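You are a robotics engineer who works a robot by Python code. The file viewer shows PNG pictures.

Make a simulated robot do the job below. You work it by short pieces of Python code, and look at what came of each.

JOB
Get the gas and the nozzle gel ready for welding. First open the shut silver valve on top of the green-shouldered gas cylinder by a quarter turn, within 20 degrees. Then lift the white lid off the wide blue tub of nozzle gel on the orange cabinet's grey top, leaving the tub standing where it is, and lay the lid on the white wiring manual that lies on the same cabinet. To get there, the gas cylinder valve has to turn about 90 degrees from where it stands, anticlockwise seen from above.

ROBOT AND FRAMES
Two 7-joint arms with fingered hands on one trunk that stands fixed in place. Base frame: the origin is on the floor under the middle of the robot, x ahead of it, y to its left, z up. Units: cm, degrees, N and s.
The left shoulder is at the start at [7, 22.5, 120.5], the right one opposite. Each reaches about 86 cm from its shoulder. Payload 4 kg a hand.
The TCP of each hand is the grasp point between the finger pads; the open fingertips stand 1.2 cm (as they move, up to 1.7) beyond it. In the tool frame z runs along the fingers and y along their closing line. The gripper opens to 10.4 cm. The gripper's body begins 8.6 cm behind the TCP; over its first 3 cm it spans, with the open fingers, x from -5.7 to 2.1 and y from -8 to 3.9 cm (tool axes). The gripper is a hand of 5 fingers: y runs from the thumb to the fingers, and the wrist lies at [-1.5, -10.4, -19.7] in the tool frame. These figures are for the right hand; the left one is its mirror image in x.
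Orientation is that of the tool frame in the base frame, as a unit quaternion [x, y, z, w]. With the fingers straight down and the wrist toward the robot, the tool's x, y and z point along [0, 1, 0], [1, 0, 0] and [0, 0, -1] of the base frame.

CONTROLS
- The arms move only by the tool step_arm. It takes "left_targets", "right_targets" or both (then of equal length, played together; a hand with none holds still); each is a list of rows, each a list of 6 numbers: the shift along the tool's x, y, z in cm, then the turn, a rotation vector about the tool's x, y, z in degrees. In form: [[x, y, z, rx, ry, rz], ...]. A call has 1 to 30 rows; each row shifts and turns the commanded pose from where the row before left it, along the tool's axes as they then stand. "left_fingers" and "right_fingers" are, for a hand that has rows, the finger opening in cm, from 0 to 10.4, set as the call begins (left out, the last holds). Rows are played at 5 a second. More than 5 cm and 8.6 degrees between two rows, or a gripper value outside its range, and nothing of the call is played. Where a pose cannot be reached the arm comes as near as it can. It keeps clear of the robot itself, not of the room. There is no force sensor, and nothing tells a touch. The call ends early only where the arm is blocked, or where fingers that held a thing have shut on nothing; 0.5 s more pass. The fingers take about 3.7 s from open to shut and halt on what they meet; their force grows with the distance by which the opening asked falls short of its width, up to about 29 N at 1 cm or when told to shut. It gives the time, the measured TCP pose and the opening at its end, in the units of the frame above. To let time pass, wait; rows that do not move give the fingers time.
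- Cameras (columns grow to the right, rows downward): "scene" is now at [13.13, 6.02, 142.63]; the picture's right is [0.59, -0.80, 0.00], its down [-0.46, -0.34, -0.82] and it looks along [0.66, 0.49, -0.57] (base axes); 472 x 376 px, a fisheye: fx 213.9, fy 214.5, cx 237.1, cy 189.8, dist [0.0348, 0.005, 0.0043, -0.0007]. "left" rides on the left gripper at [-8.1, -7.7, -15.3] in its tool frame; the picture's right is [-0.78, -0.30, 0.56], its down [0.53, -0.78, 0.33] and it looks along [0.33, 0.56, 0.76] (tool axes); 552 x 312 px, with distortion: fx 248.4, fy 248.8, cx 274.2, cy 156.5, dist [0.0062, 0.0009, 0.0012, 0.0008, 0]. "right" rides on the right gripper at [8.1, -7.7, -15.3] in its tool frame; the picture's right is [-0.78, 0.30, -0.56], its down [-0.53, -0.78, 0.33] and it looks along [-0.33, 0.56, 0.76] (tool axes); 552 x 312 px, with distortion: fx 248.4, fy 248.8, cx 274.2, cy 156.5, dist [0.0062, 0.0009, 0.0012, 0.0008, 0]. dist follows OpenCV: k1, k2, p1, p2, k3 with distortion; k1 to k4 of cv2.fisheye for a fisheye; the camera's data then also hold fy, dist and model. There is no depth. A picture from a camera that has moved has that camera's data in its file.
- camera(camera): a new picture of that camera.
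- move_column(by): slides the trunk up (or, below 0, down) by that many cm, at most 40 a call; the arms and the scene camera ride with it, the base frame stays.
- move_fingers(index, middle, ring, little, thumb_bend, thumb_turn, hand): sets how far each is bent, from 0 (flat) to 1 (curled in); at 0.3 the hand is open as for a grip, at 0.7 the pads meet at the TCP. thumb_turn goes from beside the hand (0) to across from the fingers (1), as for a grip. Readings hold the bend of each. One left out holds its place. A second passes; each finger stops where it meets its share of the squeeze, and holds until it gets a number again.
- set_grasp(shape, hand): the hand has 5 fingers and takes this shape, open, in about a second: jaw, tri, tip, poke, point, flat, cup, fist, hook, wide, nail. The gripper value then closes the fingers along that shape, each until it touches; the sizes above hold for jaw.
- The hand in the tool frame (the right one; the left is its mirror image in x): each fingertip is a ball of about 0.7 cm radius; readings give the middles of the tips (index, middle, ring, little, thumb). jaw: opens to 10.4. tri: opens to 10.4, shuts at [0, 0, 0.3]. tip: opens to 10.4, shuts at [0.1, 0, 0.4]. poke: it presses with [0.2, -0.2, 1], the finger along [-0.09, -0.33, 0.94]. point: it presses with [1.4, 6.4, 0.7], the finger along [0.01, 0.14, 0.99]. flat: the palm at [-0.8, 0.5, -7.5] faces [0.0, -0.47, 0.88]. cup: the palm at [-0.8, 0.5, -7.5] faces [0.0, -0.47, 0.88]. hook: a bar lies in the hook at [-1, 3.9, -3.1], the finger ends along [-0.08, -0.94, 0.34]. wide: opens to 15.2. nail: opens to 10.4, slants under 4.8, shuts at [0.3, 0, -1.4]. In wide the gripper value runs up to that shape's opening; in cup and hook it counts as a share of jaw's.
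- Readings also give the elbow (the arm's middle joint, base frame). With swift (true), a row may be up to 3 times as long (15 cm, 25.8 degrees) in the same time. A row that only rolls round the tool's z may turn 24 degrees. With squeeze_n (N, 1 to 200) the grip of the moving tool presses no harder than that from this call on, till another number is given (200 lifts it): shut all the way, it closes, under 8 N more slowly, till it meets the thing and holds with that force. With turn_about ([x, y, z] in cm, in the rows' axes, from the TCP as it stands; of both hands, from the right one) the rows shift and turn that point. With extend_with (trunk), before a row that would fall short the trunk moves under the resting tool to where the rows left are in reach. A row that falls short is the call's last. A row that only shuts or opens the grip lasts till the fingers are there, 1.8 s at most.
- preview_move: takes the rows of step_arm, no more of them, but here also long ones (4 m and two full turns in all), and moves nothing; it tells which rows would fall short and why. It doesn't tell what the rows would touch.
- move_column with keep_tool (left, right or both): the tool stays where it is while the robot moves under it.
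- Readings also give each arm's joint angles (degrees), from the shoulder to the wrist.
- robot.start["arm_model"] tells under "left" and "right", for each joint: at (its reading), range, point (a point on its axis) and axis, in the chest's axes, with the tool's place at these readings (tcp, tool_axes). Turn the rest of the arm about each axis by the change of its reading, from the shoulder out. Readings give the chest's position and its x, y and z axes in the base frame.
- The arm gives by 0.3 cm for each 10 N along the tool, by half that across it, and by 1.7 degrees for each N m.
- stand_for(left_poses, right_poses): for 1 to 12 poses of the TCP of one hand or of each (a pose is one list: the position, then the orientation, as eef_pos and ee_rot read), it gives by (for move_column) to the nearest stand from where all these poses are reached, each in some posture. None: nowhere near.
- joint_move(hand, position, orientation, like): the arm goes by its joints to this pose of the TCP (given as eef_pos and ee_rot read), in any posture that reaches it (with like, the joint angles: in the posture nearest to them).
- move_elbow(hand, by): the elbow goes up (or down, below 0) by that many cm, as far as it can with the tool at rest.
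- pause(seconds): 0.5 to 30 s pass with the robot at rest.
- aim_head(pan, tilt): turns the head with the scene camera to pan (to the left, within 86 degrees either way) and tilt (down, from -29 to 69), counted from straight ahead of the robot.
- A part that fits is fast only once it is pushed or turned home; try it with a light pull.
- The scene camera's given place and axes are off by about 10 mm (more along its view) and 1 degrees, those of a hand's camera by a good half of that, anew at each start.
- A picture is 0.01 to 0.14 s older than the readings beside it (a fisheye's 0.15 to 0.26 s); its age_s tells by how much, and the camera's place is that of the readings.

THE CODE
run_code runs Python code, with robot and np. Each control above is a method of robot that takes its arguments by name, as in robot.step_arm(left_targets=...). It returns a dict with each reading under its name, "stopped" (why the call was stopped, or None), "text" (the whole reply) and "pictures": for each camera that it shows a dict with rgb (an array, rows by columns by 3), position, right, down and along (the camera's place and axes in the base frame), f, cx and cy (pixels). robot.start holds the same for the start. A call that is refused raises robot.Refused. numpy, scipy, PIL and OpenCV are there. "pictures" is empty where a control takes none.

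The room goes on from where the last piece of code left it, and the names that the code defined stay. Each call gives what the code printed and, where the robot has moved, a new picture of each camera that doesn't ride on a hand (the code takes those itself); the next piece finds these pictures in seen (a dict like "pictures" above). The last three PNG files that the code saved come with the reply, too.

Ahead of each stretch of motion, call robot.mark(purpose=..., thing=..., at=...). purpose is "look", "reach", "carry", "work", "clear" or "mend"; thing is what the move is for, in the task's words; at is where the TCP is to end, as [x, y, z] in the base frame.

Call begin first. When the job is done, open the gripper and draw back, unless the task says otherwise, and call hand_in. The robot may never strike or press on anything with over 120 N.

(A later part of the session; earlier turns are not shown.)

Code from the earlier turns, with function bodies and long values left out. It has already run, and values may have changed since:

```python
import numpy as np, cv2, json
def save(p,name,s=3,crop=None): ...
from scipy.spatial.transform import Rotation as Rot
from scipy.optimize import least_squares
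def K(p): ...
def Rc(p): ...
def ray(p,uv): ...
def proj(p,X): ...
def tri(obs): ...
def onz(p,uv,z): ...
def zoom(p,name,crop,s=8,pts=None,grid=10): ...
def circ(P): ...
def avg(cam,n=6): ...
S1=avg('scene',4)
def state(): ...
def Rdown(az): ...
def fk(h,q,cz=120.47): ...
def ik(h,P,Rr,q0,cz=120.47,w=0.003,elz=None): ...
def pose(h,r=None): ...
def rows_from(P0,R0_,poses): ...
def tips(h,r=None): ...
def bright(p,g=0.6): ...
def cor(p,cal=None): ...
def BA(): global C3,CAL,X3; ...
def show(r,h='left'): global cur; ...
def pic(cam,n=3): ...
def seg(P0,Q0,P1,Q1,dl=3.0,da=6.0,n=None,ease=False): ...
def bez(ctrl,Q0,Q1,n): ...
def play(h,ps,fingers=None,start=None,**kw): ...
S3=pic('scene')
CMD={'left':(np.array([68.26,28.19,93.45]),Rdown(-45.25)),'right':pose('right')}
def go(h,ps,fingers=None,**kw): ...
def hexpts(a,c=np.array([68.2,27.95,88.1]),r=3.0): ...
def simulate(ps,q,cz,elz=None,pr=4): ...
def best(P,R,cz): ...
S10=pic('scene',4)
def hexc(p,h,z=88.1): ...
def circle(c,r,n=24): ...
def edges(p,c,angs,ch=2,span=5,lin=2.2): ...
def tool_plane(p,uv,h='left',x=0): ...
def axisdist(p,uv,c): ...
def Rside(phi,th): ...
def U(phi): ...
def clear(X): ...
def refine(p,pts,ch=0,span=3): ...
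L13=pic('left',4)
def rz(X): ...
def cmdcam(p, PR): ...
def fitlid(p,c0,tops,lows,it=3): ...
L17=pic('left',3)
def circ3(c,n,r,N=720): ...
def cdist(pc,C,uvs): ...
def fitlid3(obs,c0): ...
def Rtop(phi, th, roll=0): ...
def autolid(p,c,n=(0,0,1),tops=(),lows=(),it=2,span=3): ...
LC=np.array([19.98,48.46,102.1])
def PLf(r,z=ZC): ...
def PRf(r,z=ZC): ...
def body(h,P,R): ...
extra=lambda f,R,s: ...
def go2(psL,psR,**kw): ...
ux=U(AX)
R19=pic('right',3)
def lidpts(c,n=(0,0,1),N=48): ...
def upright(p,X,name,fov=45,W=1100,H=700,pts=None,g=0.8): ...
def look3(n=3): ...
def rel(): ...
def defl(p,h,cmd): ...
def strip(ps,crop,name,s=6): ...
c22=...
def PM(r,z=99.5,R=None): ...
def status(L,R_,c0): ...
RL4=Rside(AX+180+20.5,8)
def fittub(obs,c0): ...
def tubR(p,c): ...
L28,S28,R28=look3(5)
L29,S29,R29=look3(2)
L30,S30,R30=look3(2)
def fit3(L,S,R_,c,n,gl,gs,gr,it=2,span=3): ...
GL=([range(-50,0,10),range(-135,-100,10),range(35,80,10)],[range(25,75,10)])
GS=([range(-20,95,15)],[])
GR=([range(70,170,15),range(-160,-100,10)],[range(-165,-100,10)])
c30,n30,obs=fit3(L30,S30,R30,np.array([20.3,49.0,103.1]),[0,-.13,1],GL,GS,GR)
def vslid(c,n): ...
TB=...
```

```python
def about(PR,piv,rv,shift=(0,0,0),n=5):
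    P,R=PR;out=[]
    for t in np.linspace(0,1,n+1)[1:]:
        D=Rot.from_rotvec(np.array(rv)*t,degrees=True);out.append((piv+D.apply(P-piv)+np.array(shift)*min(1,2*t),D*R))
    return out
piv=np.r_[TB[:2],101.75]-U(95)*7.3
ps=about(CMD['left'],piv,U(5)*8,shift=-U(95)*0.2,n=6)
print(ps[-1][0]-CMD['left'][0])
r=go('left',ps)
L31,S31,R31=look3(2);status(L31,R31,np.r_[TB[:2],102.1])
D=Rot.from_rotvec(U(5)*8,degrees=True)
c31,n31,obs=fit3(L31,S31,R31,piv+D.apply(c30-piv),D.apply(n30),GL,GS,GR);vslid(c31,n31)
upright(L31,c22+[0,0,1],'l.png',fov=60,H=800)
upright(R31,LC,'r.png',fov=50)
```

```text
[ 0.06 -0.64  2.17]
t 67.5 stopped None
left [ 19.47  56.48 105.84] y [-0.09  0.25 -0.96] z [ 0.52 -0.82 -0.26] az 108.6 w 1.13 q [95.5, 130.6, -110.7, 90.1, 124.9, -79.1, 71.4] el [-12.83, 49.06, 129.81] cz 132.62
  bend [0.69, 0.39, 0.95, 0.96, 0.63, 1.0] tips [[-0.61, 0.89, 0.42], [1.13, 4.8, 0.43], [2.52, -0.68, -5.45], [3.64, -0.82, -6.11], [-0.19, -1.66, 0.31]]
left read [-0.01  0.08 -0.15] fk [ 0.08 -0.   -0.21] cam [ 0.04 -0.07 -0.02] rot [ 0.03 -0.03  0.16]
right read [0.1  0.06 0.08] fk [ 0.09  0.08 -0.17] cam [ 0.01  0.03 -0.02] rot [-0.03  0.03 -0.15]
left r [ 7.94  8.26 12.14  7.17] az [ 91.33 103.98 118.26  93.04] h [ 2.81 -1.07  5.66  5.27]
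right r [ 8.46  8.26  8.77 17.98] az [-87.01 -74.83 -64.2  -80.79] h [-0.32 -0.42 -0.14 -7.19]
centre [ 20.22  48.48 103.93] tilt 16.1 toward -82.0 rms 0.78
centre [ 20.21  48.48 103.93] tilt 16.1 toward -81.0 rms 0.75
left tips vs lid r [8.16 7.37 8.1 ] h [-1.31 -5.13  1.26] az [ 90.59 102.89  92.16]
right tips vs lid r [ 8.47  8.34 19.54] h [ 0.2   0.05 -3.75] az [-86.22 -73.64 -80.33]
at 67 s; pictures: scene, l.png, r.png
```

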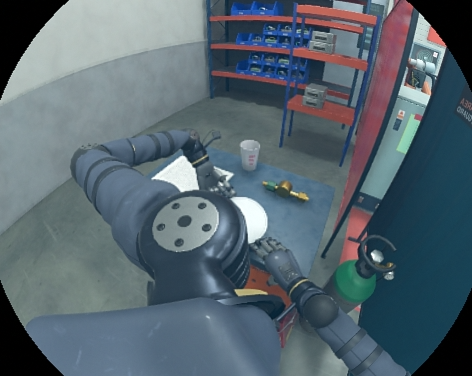

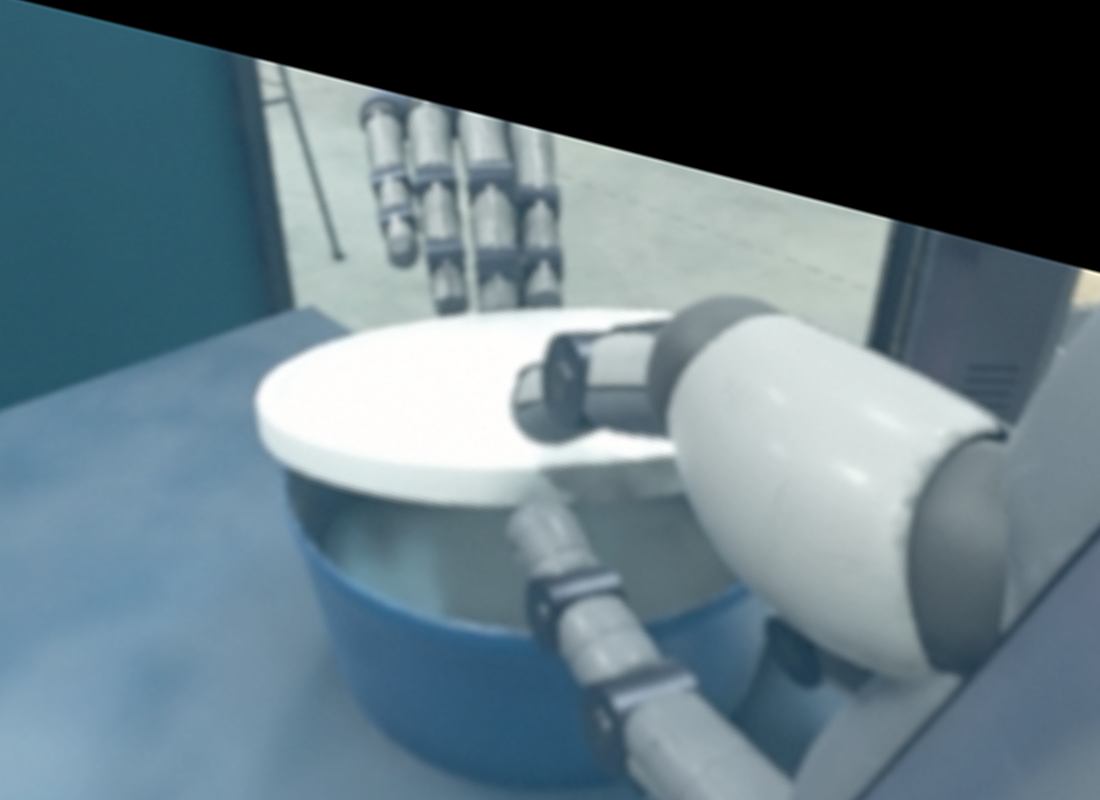

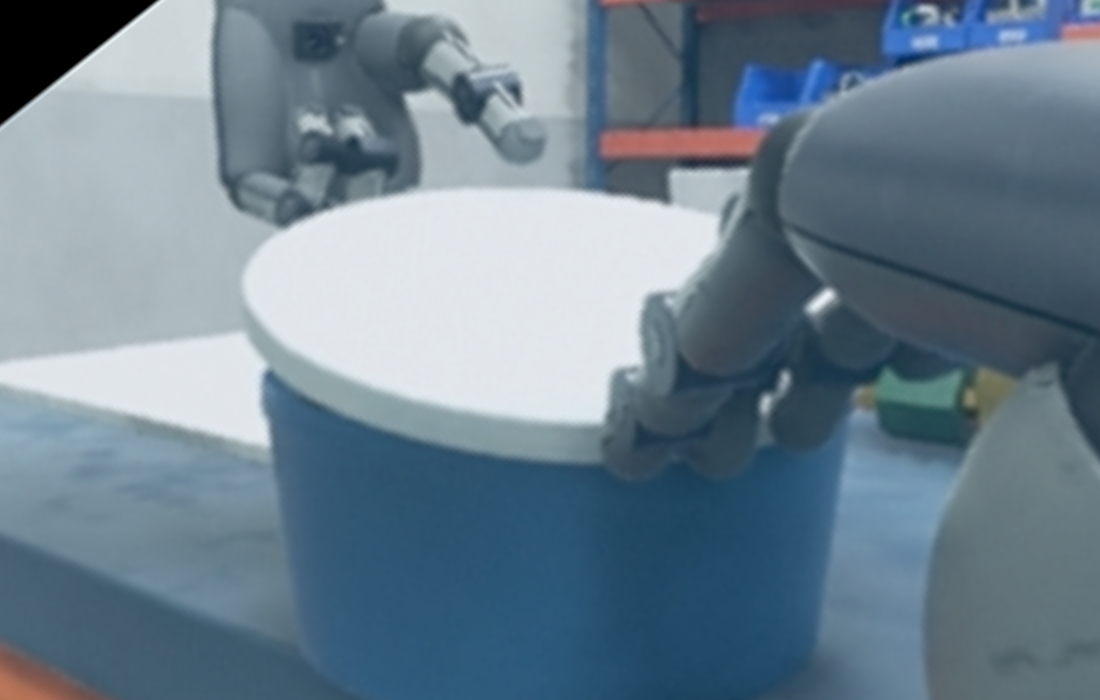

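```python
r=go('left',about(CMD['left'],piv,U(7)*2.5,shift=-U(97)*0.05,n=2))
show(robot.move_fingers(hand='left',middle=0.665,thumb_bend=0.58),'left')
L32,S32,R32=look3(2);status(L32,R32,np.r_[TB[:2],102.1])
D=Rot.from_rotvec(U(7)*3.3,degrees=True)
c32,n32,obs=fit3(L32,S32,R32,piv+D.apply(c31-piv),D.apply(n31),GL,GS,GR);vslid(c32,n32)
upright(L32,c22+[0,0,1],'l.png',fov=60,H=800)
upright(R32,LC,'r.png',fov=50)
```

```text
t 68.1 stopped None
left [ 19.43  56.18 106.72] y [-0.09  0.3  -0.95] z [ 0.52 -0.8  -0.3 ] az 106.5 w 1.13 q [94.0, 131.9, -108.3, 93.3, 123.1, -77.6, 73.0] el [-13.37, 48.31, 130.53] cz 132.63
  bend [0.69, 0.39, 0.95, 0.96, 0.63, 1.0] tips [[-0.61, 0.89, 0.42], [1.13, 4.8, 0.43], [2.52, -0.68, -5.45], [3.64, -0.82, -6.11], [-0.19, -1.66, 0.31]]
t 69.3 stopped None
left [ 19.44  56.21 106.68] y [-0.09  0.3  -0.95] z [ 0.52 -0.8  -0.3 ] az 106.8 w 1.86 q [94.0, 131.8, -108.4, 93.2, 123.1, -77.6, 73.0] el [-13.47, 48.64, 130.56] cz 132.62
  bend [0.69, 0.66, 0.95, 0.96, 0.57, 1.0] tips [[-0.61, 0.89, 0.42], [1.09, 1.33, 0.47], [2.52, -0.68, -5.45], [3.64, -0.82, -6.11], [-0.19, -2.49, 0.38]]
left read [-0.02  0.01  0.04] fk [ 0.11  0.06 -0.22] cam [ 0.15  0.08 -0.14] rot [-0.08  0.05  0.18]
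right read [0.11 0.07 0.07] fk [ 0.05  0.08 -0.22] cam [ 0.04  0.02 -0.01] rot [-0.06  0.03 -0.04]
left r [ 7.71  7.12 11.84  6.53] az [ 91.62 103.64 119.19  92.58] h [3.66 3.09 6.65 6.85]
right r [ 8.45  8.25  8.76 17.97] az [-86.75 -74.82 -64.17 -80.72] h [-0.37 -0.42 -0.15 -7.2 ]
centre [ 21.34  48.13 103.14] tilt 47.0 toward -77.0 rms 7.8
centre [ 21.22  47.92 103.15] tilt 47.3 toward -75.0 rms 1.57
left tips vs lid r [7.78 7.04 9.31] h [-4.51 -4.61 -1.52] az [ 97.51 108.47  99.28]
right tips vs lid r [ 6.41  6.01 17.66] h [4.37 4.31 6.81] az [-93.22 -80.04 -83.28]
at 69 s; pictures: scene, l.png, r.png
```

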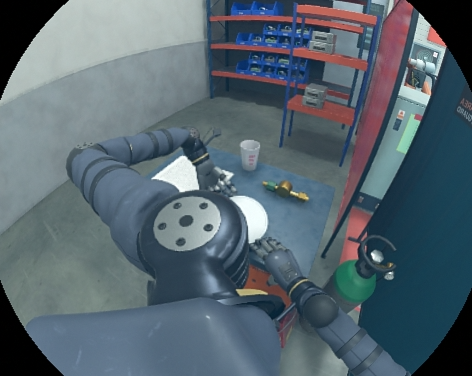

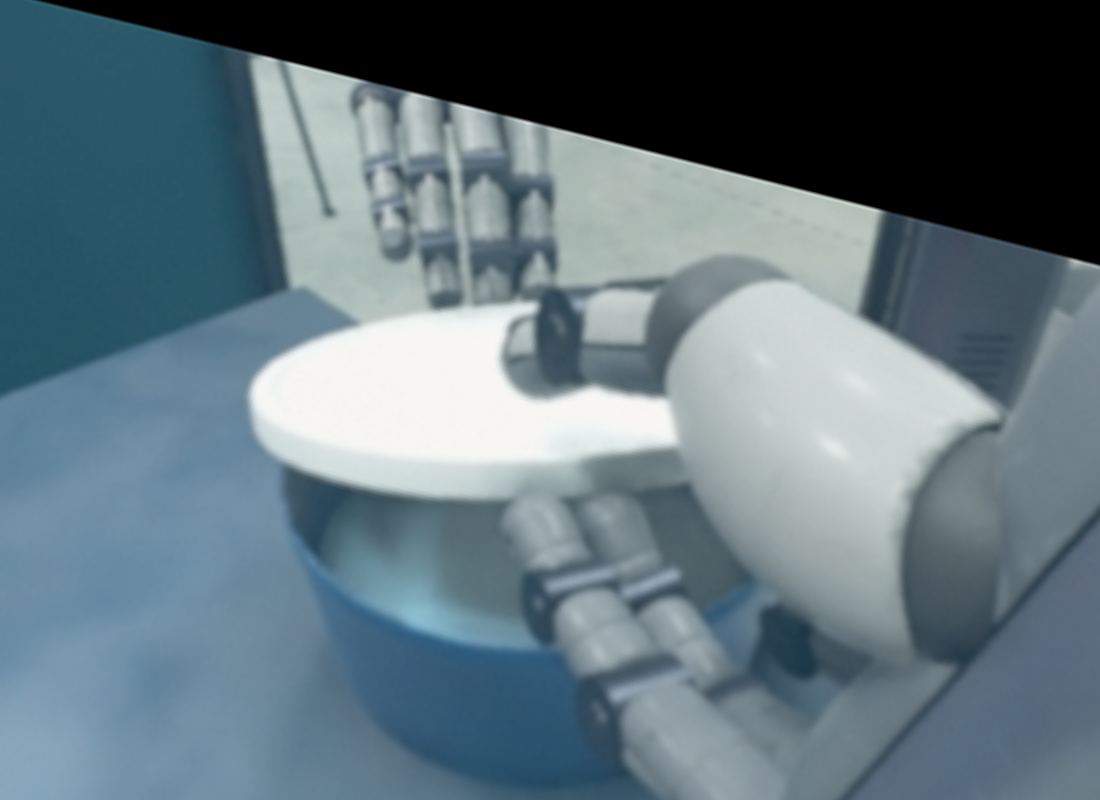

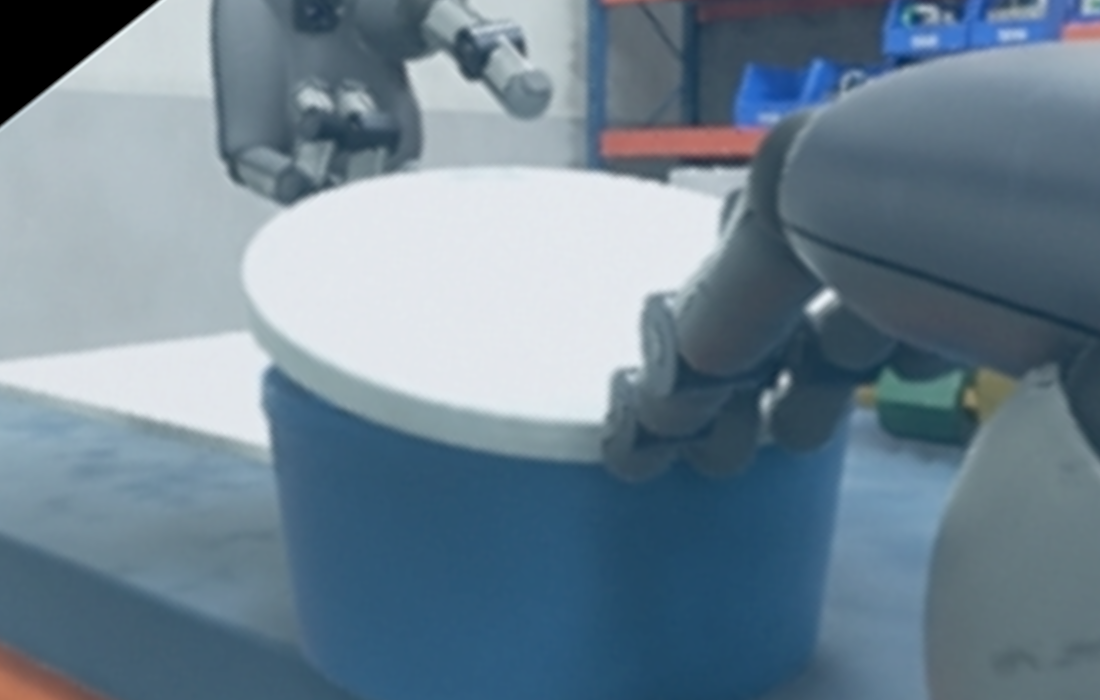

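```python
def fitlid3(obs,c0,n0=(0,0,1)):
    def f(x):
        n=np.array([x[3],x[4],1.]);n/=np.linalg.norm(n);e=[]
        for p,top,low in obs:
            pc=cor(p)
            if top:e.append(cdist(pc,circ3(x[:3],n,7.74),top))
            if low:e.append(cdist(pc,circ3(x[:3]-.95*n,n,7.62),low))
        return np.concatenate(e)
    n0=np.array(N0,float);s=least_squares(f,np.r_[c0,n0[:2]/n0[2]],loss='soft_l1',x_scale=[1,1,1,.1,.1],bounds=(np.r_[np.array(c0)-3,n0[:2]/n0[2]-.4],np.r_[np.array(c0)+3,n0[:2]/n0[2]+.4]));n=np.r_[s.x[3:],1];n/=np.linalg.norm(n)
    print('centre',s.x[:3],'tilt',np.degrees(np.arccos(n[2])).round(1),'toward',np.degrees(np.arctan2(n[1],n[0])).round(0),'rms',s.fun.std().round(2));return s.x[:3],n
D=Rot.from_rotvec(U(7)*2.6,degrees=True);N0=D.apply(n31)
GL=([range(-45,0,10)],[range(15,75,10)]);GL=([range(-45,0,10),range(35,80,10)],[range(15,75,10)])
c32,n32,obs=fit3(L32,S32,R32,piv+D.apply(c31-piv),N0,GL,GS,GR);vslid(c32,n32)
assert 17<np.degrees(np.arccos(n32[2]))<21
P0,Q0=CMD['left'];tm=P0+Q0.apply([1.0,1.5,0.42])
w=c32-tm;w-=n32*(w@n32);w/=np.linalg.norm(w)
ps=[]
for t in (0.0,0.05,0.2,0.4,0.6,0.8,0.93,1):
    Dk=Rot.from_rotvec(n32*(-23*t),degrees=True);ps.append((tm+Dk.apply(P0-tm)+w*1.45*t,Dk*Q0))
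print('in-dir',w,'tool z after',ps[-1][1].apply([0,0,1]))
r=go('left',ps,fingers=1.8)
L33,S33,R33=look3(2);status(L33,R33,np.r_[TB[:2],102.1])
upright(L33,c22+[0,0,1],'l.png',fov=64,H=800)
upright(R33,LC-[0,0,1],'r.png',fov=50)
```

```text
centre [ 20.31  48.53 104.22] tilt 18.7 toward -82.0 rms 0.49
centre [ 20.32  48.53 104.21] tilt 18.7 toward -82.0 rms 0.63
left tips vs lid r [8.   7.25 7.9 ] h [-1.07 -1.43  2.33] az [ 91.65 103.32  92.58]
right tips vs lid r [ 8.6   8.44 19.82] h [ 0.29  0.16 -3.11] az [-86.73 -74.49 -80.64]
in-dir [ 0.22 -0.92 -0.32] tool z after [ 0.14 -0.94 -0.33]
t 71.4 stopped None
left [ 20.1   54.62 106.12] y [-0.1   0.32 -0.94] z [ 0.14 -0.93 -0.33] az 107.0 w 1.72 q [90.4, 118.8, -108.3, 87.4, 120.7, -88.9, 63.4] el [-7.35, 52.5, 131.87] cz 132.62
  bend [0.63, 0.63, 0.95, 0.96, 0.63, 1.0] tips [[-0.87, 1.62, 0.4], [0.74, 1.6, 0.41], [2.52, -0.68, -5.45], [3.64, -0.82, -6.11], [-0.04, -1.75, 0.29]]
left read [0.05 0.07 0.06] fk [ 0.04 -0.01 -0.22] cam [ 0.07 -0.15 -0.15] rot [ 0.13  0.19 -0.1 ]
right read [0.12 0.08 0.07] fk [ 0.05  0.08 -0.22] cam [ 0.04  0.02 -0.01] rot [-0.06  0.03 -0.04]
left r [ 6.18  5.98 10.89  5.06] az [ 84.98 100.06 108.03  89.62] h [2.32 2.41 6.57 5.57]
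right r [ 8.3   8.24  8.75 17.97] az [-86.45 -74.8  -64.14 -80.71] h [-0.3  -0.42 -0.15 -7.2 ]
at 71 s; pictures: scene, l.png, r.png
```

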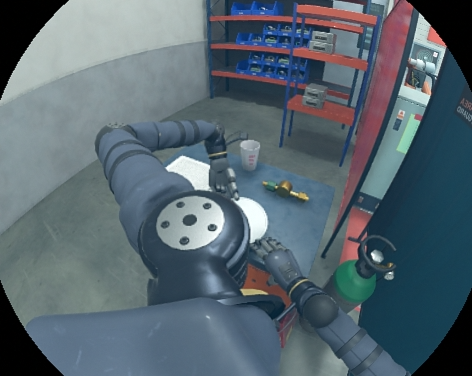

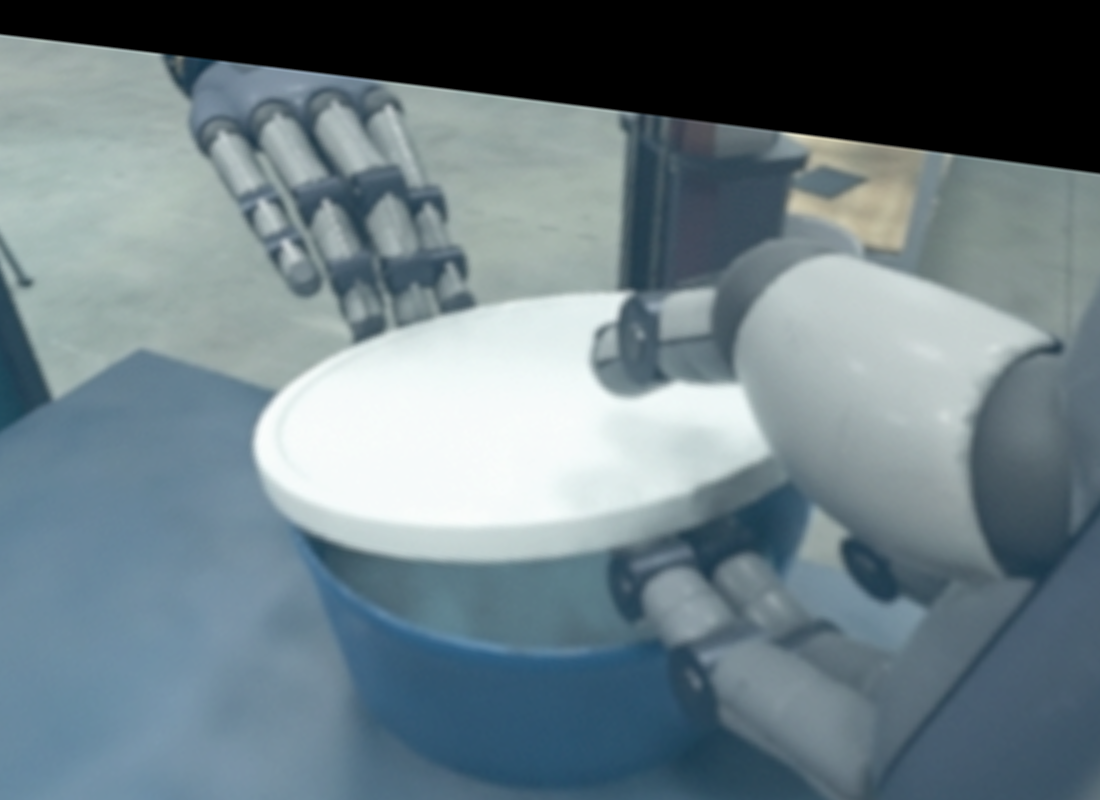

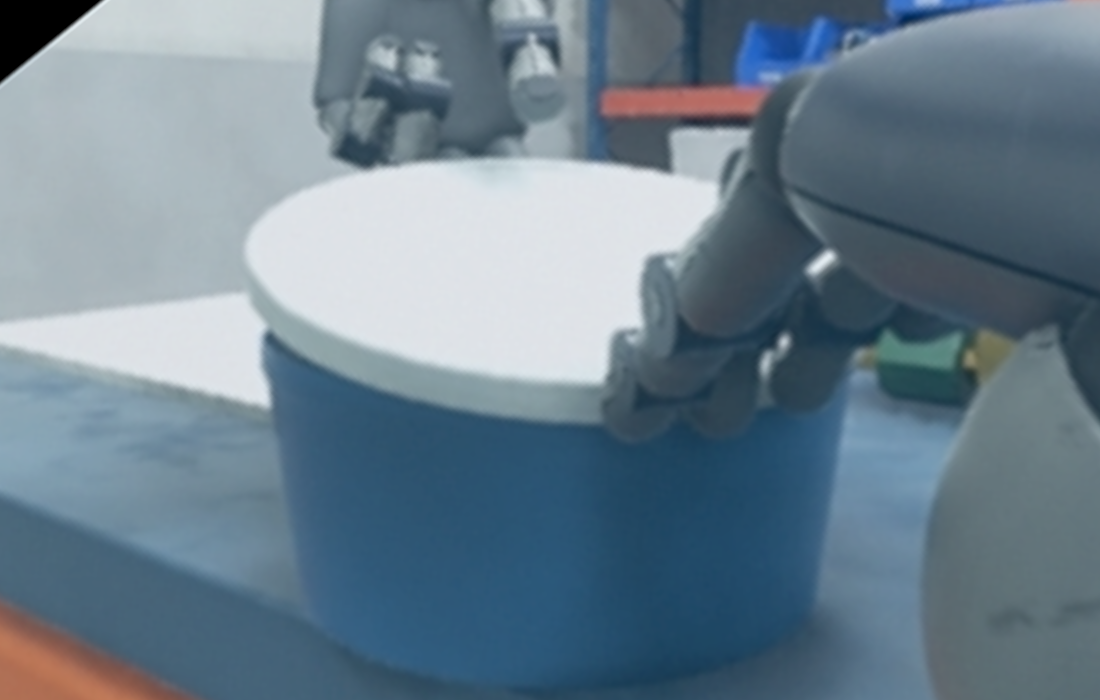

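```python
N0=n31;GL=([range(-60,-5,10),range(35,95,10)],[range(5,75,10)])
c33,n33,obs=fit3(L33,S33,R33,c31+[0.1,0.05,0],n31,GL,([range(-20,70,15)],[]),GR);vslid(c33,n33)
r=go('left',[CMD['left']],fingers=0,squeeze_n=15)
L34,S34,R34=look3(2);status(L34,R34,np.r_[TB[:2],102.1])
upright(L34,c22+[0,0,1],'l.png',fov=64,H=800)
upright(R34,LC-[0,0,1],'r.png',fov=50)
```

```text
centre [ 20.3   48.32 103.74] tilt 15.4 toward -76.0 rms 0.76
centre [ 20.22  48.6  103.77] tilt 14.8 toward -80.0 rms 0.44
left tips vs lid r [6.29 6.09 6.02] h [-0.93 -0.84  2.47] az [84.25 98.96 88.59]
right tips vs lid r [ 8.4   8.4  19.52] h [ 0.18  0.04 -4.01] az [-85.73 -73.9  -80.34]
t 72.9 stopped None
left [ 20.13  54.64 106.08] y [-0.1   0.32 -0.94] z [ 0.14 -0.93 -0.33] az 107.0 w 0.03 q [90.5, 118.8, -108.4, 87.3, 120.8, -88.9, 63.4] el [-7.35, 52.5, 131.87] cz 132.62
  bend [0.7, 0.7, 0.98, 0.99, 0.7, 1.0] tips [[-0.73, 0.74, 0.32], [0.83, 0.51, 0.33], [2.46, -0.65, -5.98], [3.65, -0.67, -6.54], [-0.03, -0.73, 0.34]]
left read [0.06 0.11 0.02] fk [ 0.05  0.01 -0.23] cam [ 0.09 -0.12 -0.2 ] rot [ 0.13  0.19 -0.1 ]
right read [0.12 0.08 0.07] fk [ 0.12  0.   -0.16] cam [ 0.04  0.03 -0.01] rot [-0.06  0.03 -0.04]
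left r [ 5.97  5.71 11.4   5.35] az [ 85.13 100.17 107.13  90.41] h [3.14 3.43 6.67 4.56]
right r [ 8.45  8.24  8.75 18.04] az [-86.94 -74.8  -64.14 -81.02] h [-0.46 -0.42 -0.15 -7.32]
at 73 s; pictures: scene, l.png, r.png
```

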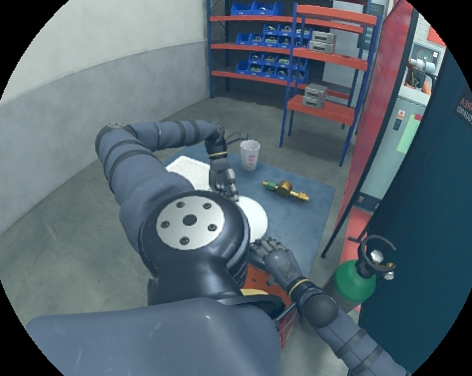

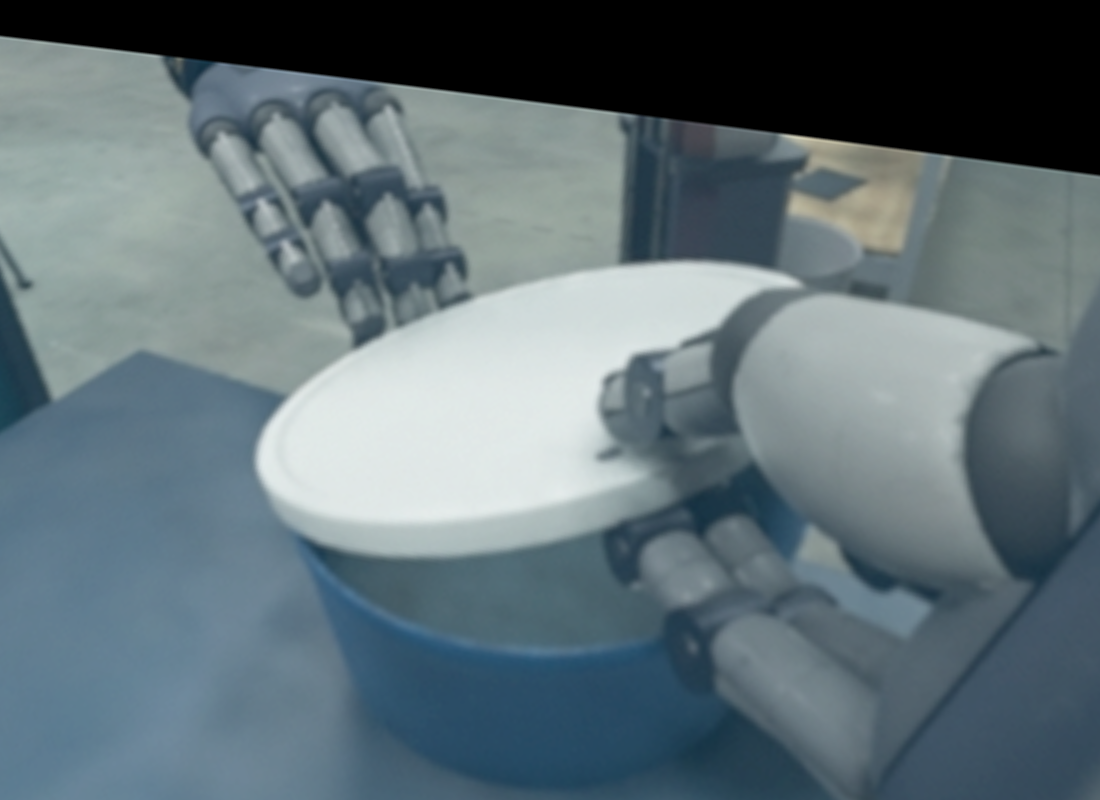

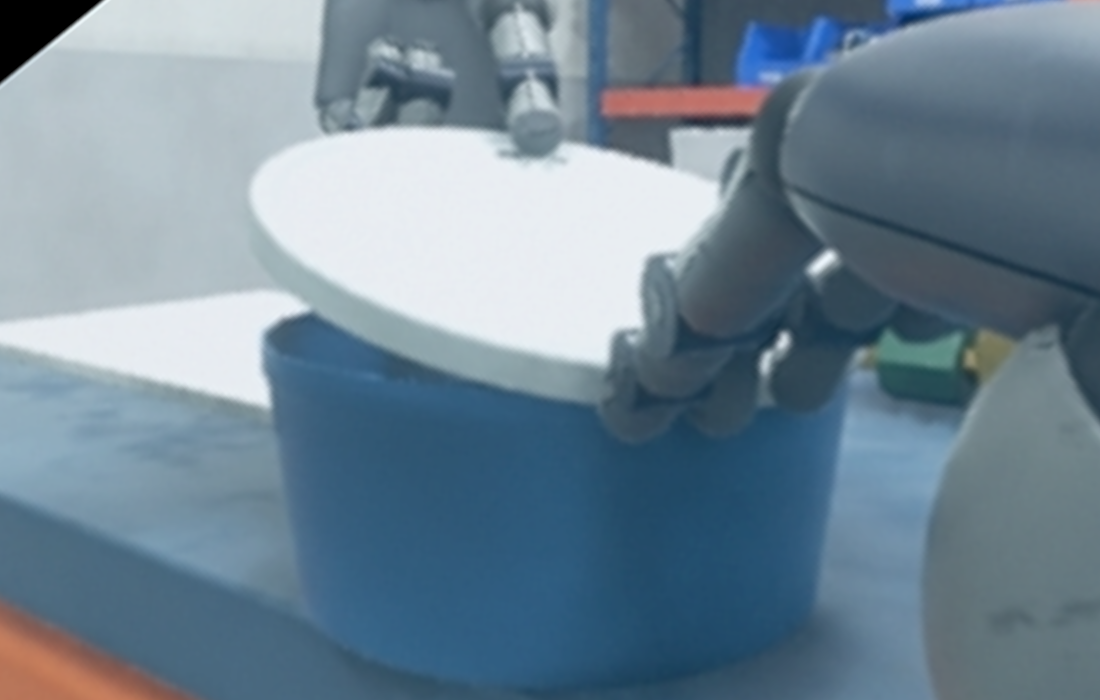

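```python
P0,Q0=CMD['left']
D=Rot.from_rotvec(U(8)*-13+U(98)*-6,degrees=True)
PLn=P0+[0,0,0.6]-U(98)*0.25
robot.mark(purpose='carry',thing='white lid of the nozzle gel tub',at=PLn.tolist())
Pr,Qr=CMD['right']
psR=[(Pr-ux*d,Qr) for d in (0.5,1.1,1.7,2.2,2.6,2.9,3.0)]
r=go2(seg(P0,Q0,PLn,D*Q0,n=7,ease=True),psR)
L35,S35,R35=look3(2)
zoom(bright(L35,0.8),'l.png',(190,110,450,312),4)
zoom(bright(R35,0.8),'r.png',(190,20,360,200),6)
upright(R35,LC+[0,0,0],'r2.png',fov=50)
```

```text
t 74.7 stopped None
left [ 20.03  54.42 106.45] y [ 0.04  0.11 -0.99] z [ 0.17 -0.98 -0.1 ] az 71.0 w 0.03 q [97.2, 117.4, -117.2, 77.9, 132.2, -93.6, 52.4] el [-6.57, 52.59, 129.92] cz 132.53
  bend [0.7, 0.7, 1.0, 1.0, 0.7, 1.0] tips [[-0.73, 0.74, 0.32], [0.83, 0.51, 0.33], [2.53, -0.42, -6.62], [3.64, -0.5, -7.07], [-0.03, -0.73, 0.34]]
right [22.86 32.77 98.32] y [-0.15  0.79  0.59] z [-0.11  0.58 -0.81] az 101.0 w 10.19 q [56.7, -6.7, -105.3, 90.0, -144.5, 8.4, -158.3] el [33.9, -16.38, 114.41] cz 132.53
  bend [0.3, 0.3, 0.3, 0.3, 0.3, 0.97] tips [[0.61, 5.8, 0.36], [-1.16, 5.94, 0.42], [-2.8, 5.91, 0.06], [-4.3, 5.74, -1.86], [0.08, -6.05, 0.23]]
at 75 s; pictures: scene, l.png, r.png, r2.png
```

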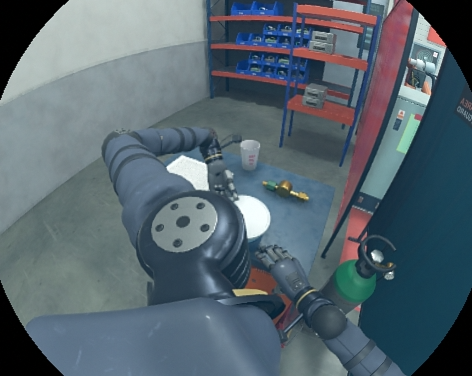

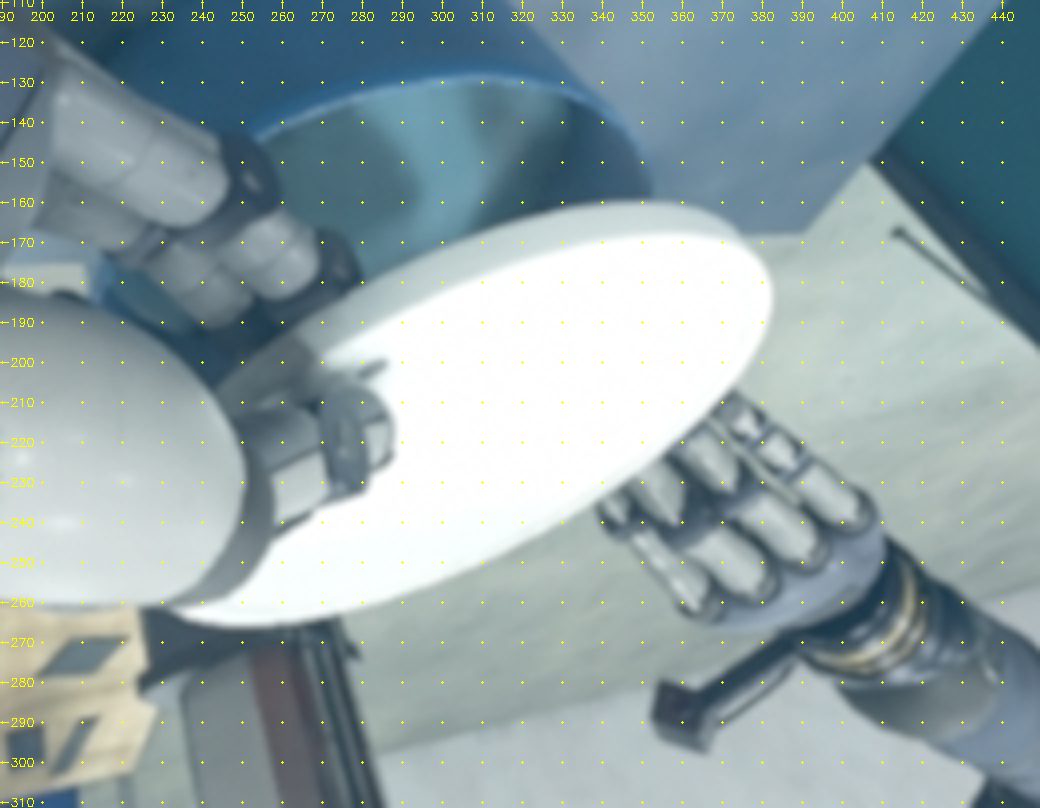

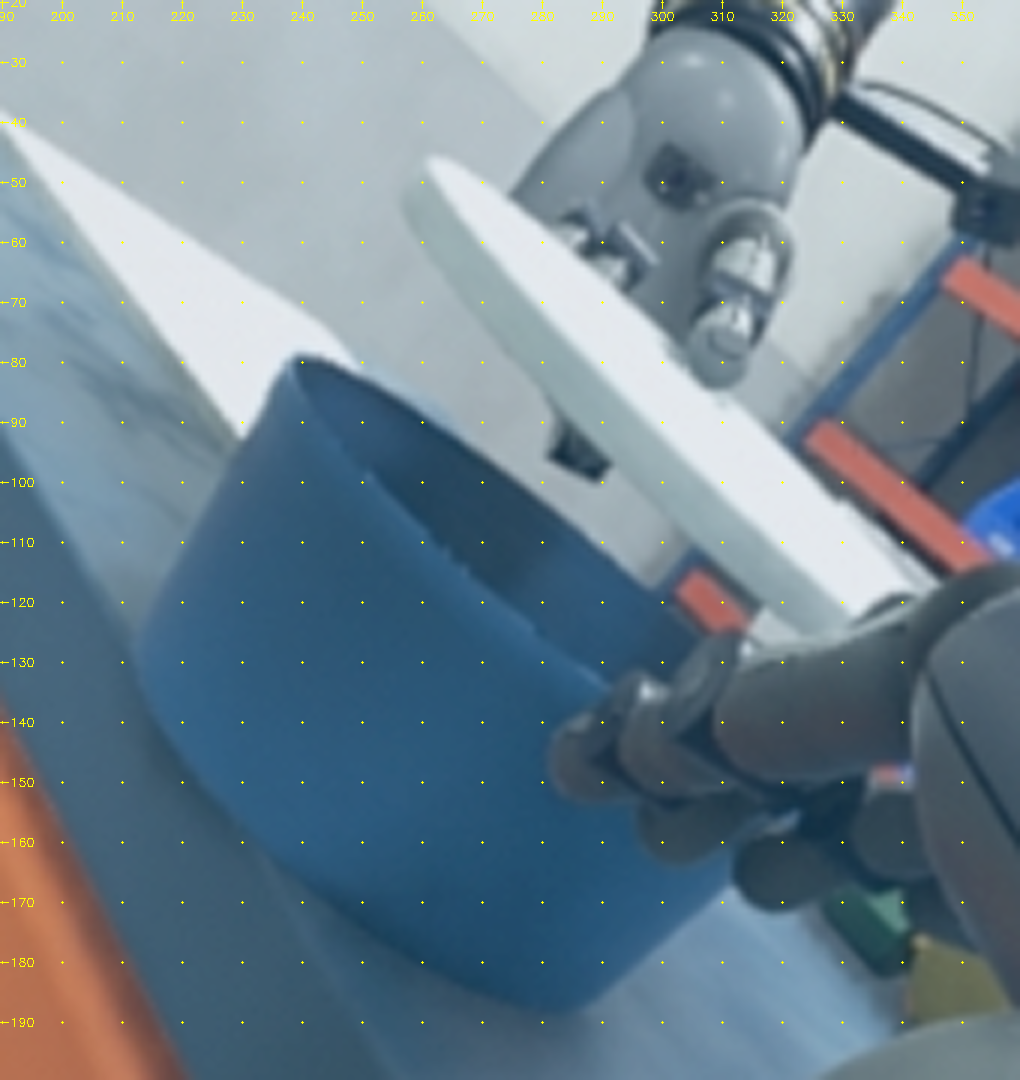

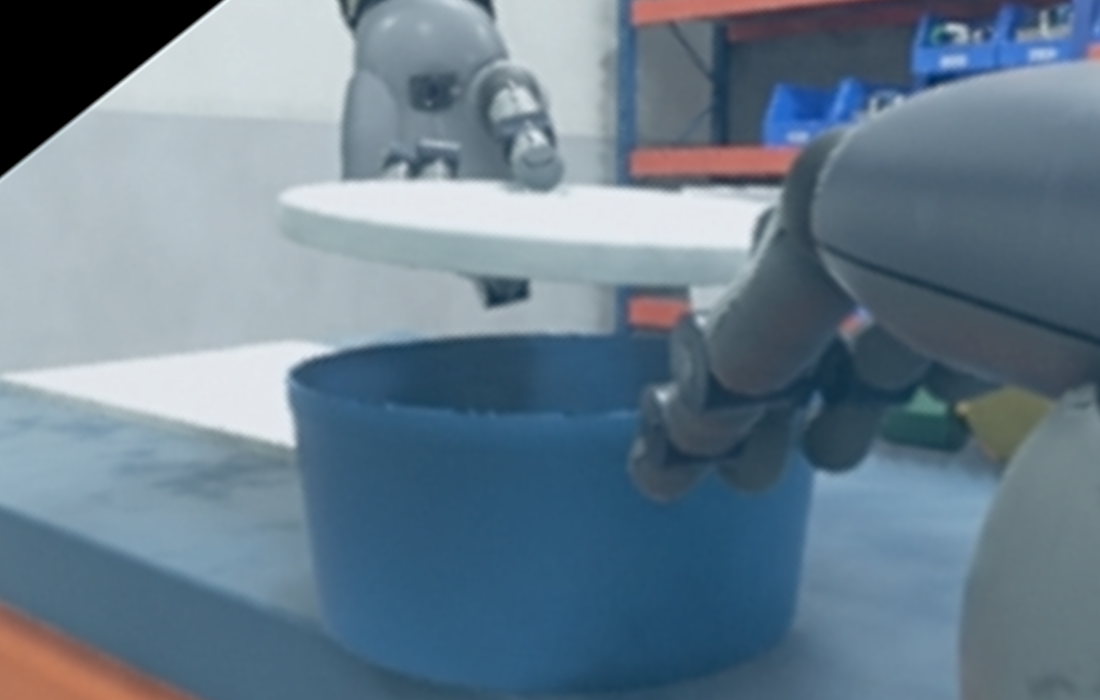

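```python
t35=refine(L35,[(278,194.5),(295,185),(315,176),(335,170),(355,167.7)],span=2)+refine(L35,[(381,177),(382,188),(375,203),(360,219),(340,234),(318,249),(295,259.5),(270,265),(245,265)])
l35=refine(L35,[(283,179),(300,171),(320,164),(340,160.3),(357,160),(370,164)])
tR=refine(R35,[(265,46.5),(272,51),(285,60.5),(297,71)])+refine(R35,[(314,87.5),(322,96),(332,106)])+refine(R35,[(264,53),(275,66),(290,82.5),(305,97.5),(320,112)],span=2)
lR=refine(R35,[(259,58),(268,70),(278,81.5)])+refine(R35,[(294,98.5),(305,110),(315,119),(322,124)])
N0=[0.08,-0.08,1];c35,n35=fitlid3([(L35,t35,l35),(R35,tR,lR)],[20.6,48.2,105.9]);vslid(c35,n35)
P,R=CMD['left'];cH=R.inv().apply(c35-pose('left')[0]);nH=R.inv().apply(n35);print('in hand',cH,nH)
O={'m0':[(S1,(96.5,208.7)),(S28,(233.2,172.6))],'m1':[(S1,(75.5,252.5))],'m2':[(S3,(14,250.5)),(S10,(150.7,179)),(L13,(402.3,302)),(L17,(399.5,294.7)),(R19,(186,38.5))],'m3':[(S3,(39.5,212.3)),(S10,(181.5,154.7)),(L13,(247,308)),(L17,(244,299))]}
for k in ('m2','m3'):print(k,tri([(cor(p),uv) for p,uv in O[k]]))
print('cab far-left corner',tri([(cor(R19),(135.3,6)),(cor(S10),(125.7,193))]))
ZM=95.3;MAN=np.array([np.mean([onz(cor(p),uv,ZM) for p,uv in O[k][:4]],0) for k in O]);MC=MAN.mean(0);print(MAN,MC,np.linalg.norm(MAN-np.roll(MAN,1,0),axis=1))
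for n,uv in (('PIP',(252,154)),('DIP',(273,175))):print(n,tool_plane(L35,uv,x=-1.55))
print('PIP low',tri([(cor(R35),(288.5,99.5)),(cor(L35),(249,143))]), pose('left')[0])
```

```text
centre [ 20.54  48.46 106.06] tilt 5.6 toward -57.0 rms 0.82
left tips vs lid r [5.81 5.66 5.65] h [-0.8  -0.71  0.6 ] az [ 87.17 102.71  94.66]
right tips vs lid r [11.37 11.17 21.55] h [-3.66 -3.57 -9.6 ] az [-85.92 -76.65 -81.21]
in hand [ 0.48 -0.24  5.98] [-0.09 -1.   -0.01]
m2 (array([-9.27, 85.93, 96.05]), [np.float64(0.19), np.float64(0.17), np.float64(0.03), np.float64(0.04), np.float64(0.11)])
m3 (array([ 13.75, 128.52,  79.98]), [np.float64(11.2), np.float64(8.93), np.float64(9.53), np.float64(10.32)])
cab far-left corner (array([-20.52,  80.85,  95.07]), [np.float64(0.18), np.float64(0.18)])
[[ 26.42  80.82  95.3 ]
 [ 11.19  65.82  95.3 ]
 [-10.29  87.8   95.3 ]
 [ 15.77  91.83  95.3 ]] [10.77 81.57 95.3 ] [15.32 21.38 30.73 26.37]
PIP [-1.55  2.67 -3.38]
DIP [-1.55  1.58 -1.47]
PIP low (array([ 20.35,  57.67, 102.6 ]), [np.float64(0.58), np.float64(0.58)]) [ 20.03  54.42 106.45]
at 75 s; pictures: none, as the robot has not moved
```

```python
O['m0']+=O['m3'][2:];O['m3']=O['m3'][:2]
print('m0',tri([(cor(p),uv) for p,uv in O['m0']]))
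ZM=95.8;MAN=np.array([np.mean([onz(cor(p),uv,ZM) for p,uv in O[k][:4]],0) for k in O]);MC=MAN.mean(0);print(MAN,MC,np.linalg.norm(MAN-np.roll(MAN,1,0),axis=1))
assert np.linalg.norm(MC[:2]-[8,84])<2
PH2=25;ROLL=Rot.from_rotvec([0,0,5],degrees=True)
def Rlay(th,roll=1.): return Rside(PH2,th)*Rot.from_rotvec([0,0,5*roll],degrees=True)
print('lid normal at lay',Rlay(12).apply(nH))
P0,Q0=CMD['left'];c0=P0+Q0.apply(cH);c1=np.r_[MC[:2],101.0]+U(PH2)*0.7;N=26
path=bez([c0,c0+[-2,10,3],c1+[1,-5,8],c1],Q0,Rlay(13),N);psL=[(c-R.apply(cH),R) for c,R in path]
Pr,Qr=CMD['right'];psR=seg(Pr,Qr,Pr+[6,-9,9],Qr,n=14,ease=True);psR+=[psR[-1]]*(N-14)
R_=np.array(rows_from(P0,Q0,psL));print(np.linalg.norm(R_[:,:3],axis=1).max(),np.linalg.norm(R_[:,3:],axis=1).max())
Pe=psL[-1][0]
t=robot.preview_move(left_targets=rows_from(P0,Q0,psL+[(Pe-[0,0,3],Rlay(14)),(Pe-[0,0,5],Rlay(50,0)),(Pe-[0,0,5]-U(PH2)*5,Rlay(54,0))]),right_targets=rows_from(Pr,Qr,psR+[psR[-1]]*3))['text'];print(t)
assert t.startswith('every row')
robot.mark(purpose='carry',thing='white lid, to the white wiring manual',at=(Pe-[0,0,3]).tolist())
r=go2(psL,psR)
L36,S36,R36=look3(3)
save(L36,'l.png',2);save(R36,'r.png',2);zoom(S36,'s.png',(110,100,290,240),6)
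```

```text
m0 (array([26.23, 80.13, 95.72]), [np.float64(0.11), np.float64(0.05), np.float64(0.19), np.float64(0.09)])
[[ 26.23  79.92  95.8 ]
 [ 11.22  65.18  95.8 ]
 [ -9.64  86.59  95.8 ]
 [  5.48 101.56  95.8 ]] [ 8.32 83.31 95.8 ] [29.98 21.04 29.89 21.29]
lid normal at lay [0.18 0.09 0.98]
1.9872459429631248 5.1940951559518
every row is in reach
left fingertips at the last pose, as now bent (base frame): [[-1.8, 80.0, 96.4], [-0.9, 78.7, 96.5], [-3.3, 75.7, 102.6], [-3.0, 74.5, 103.1], [-0.4, 79.8, 97.2]]
right fingertips at the last pose, as now bent (base frame): [[27.3, 28.3, 110.5], [29.0, 28.7, 110.5], [30.7, 28.8, 110.9], [32.4, 27.9, 112.3], [29.7, 19.0, 103.7]]
t 80.3 stopped None
left [  3.33  81.64 102.13] y [-0.24 -0.02 -0.97] z [ 0.88  0.41 -0.23] az -174.9 w 0.03 q [96.3, 141.2, -117.8, 68.1, 135.7, -42.6, 104.0] el [-17.7, 44.27, 129.05] cz 132.53
  bend [0.7, 0.7, 1.0, 1.0, 0.7, 1.0] tips [[-0.9, 0.68, 0.42], [0.83, 0.51, 0.33], [2.53, -0.42, -6.62], [3.64, -0.5, -7.07], [-0.03, -0.73, 0.34]]
right [ 29.02  23.65 107.47] y [-0.15  0.79  0.59] z [-0.11  0.58 -0.81] az 101.0 w 10.19 q [77.6, 8.6, -106.4, 107.8, -134.5, 4.3, -152.6] el [39.26, -25.43, 125.05] cz 132.53
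  bend [0.3, 0.3, 0.3, 0.3, 0.3, 0.97] tips [[0.5, 5.92, 0.33], [-1.16, 5.94, 0.42], [-2.8, 5.91, 0.06], [-4.3, 5.74, -1.86], [0.08, -6.05, 0.23]]
at 80 s; pictures: scene, l.png, r.png, s.png
```

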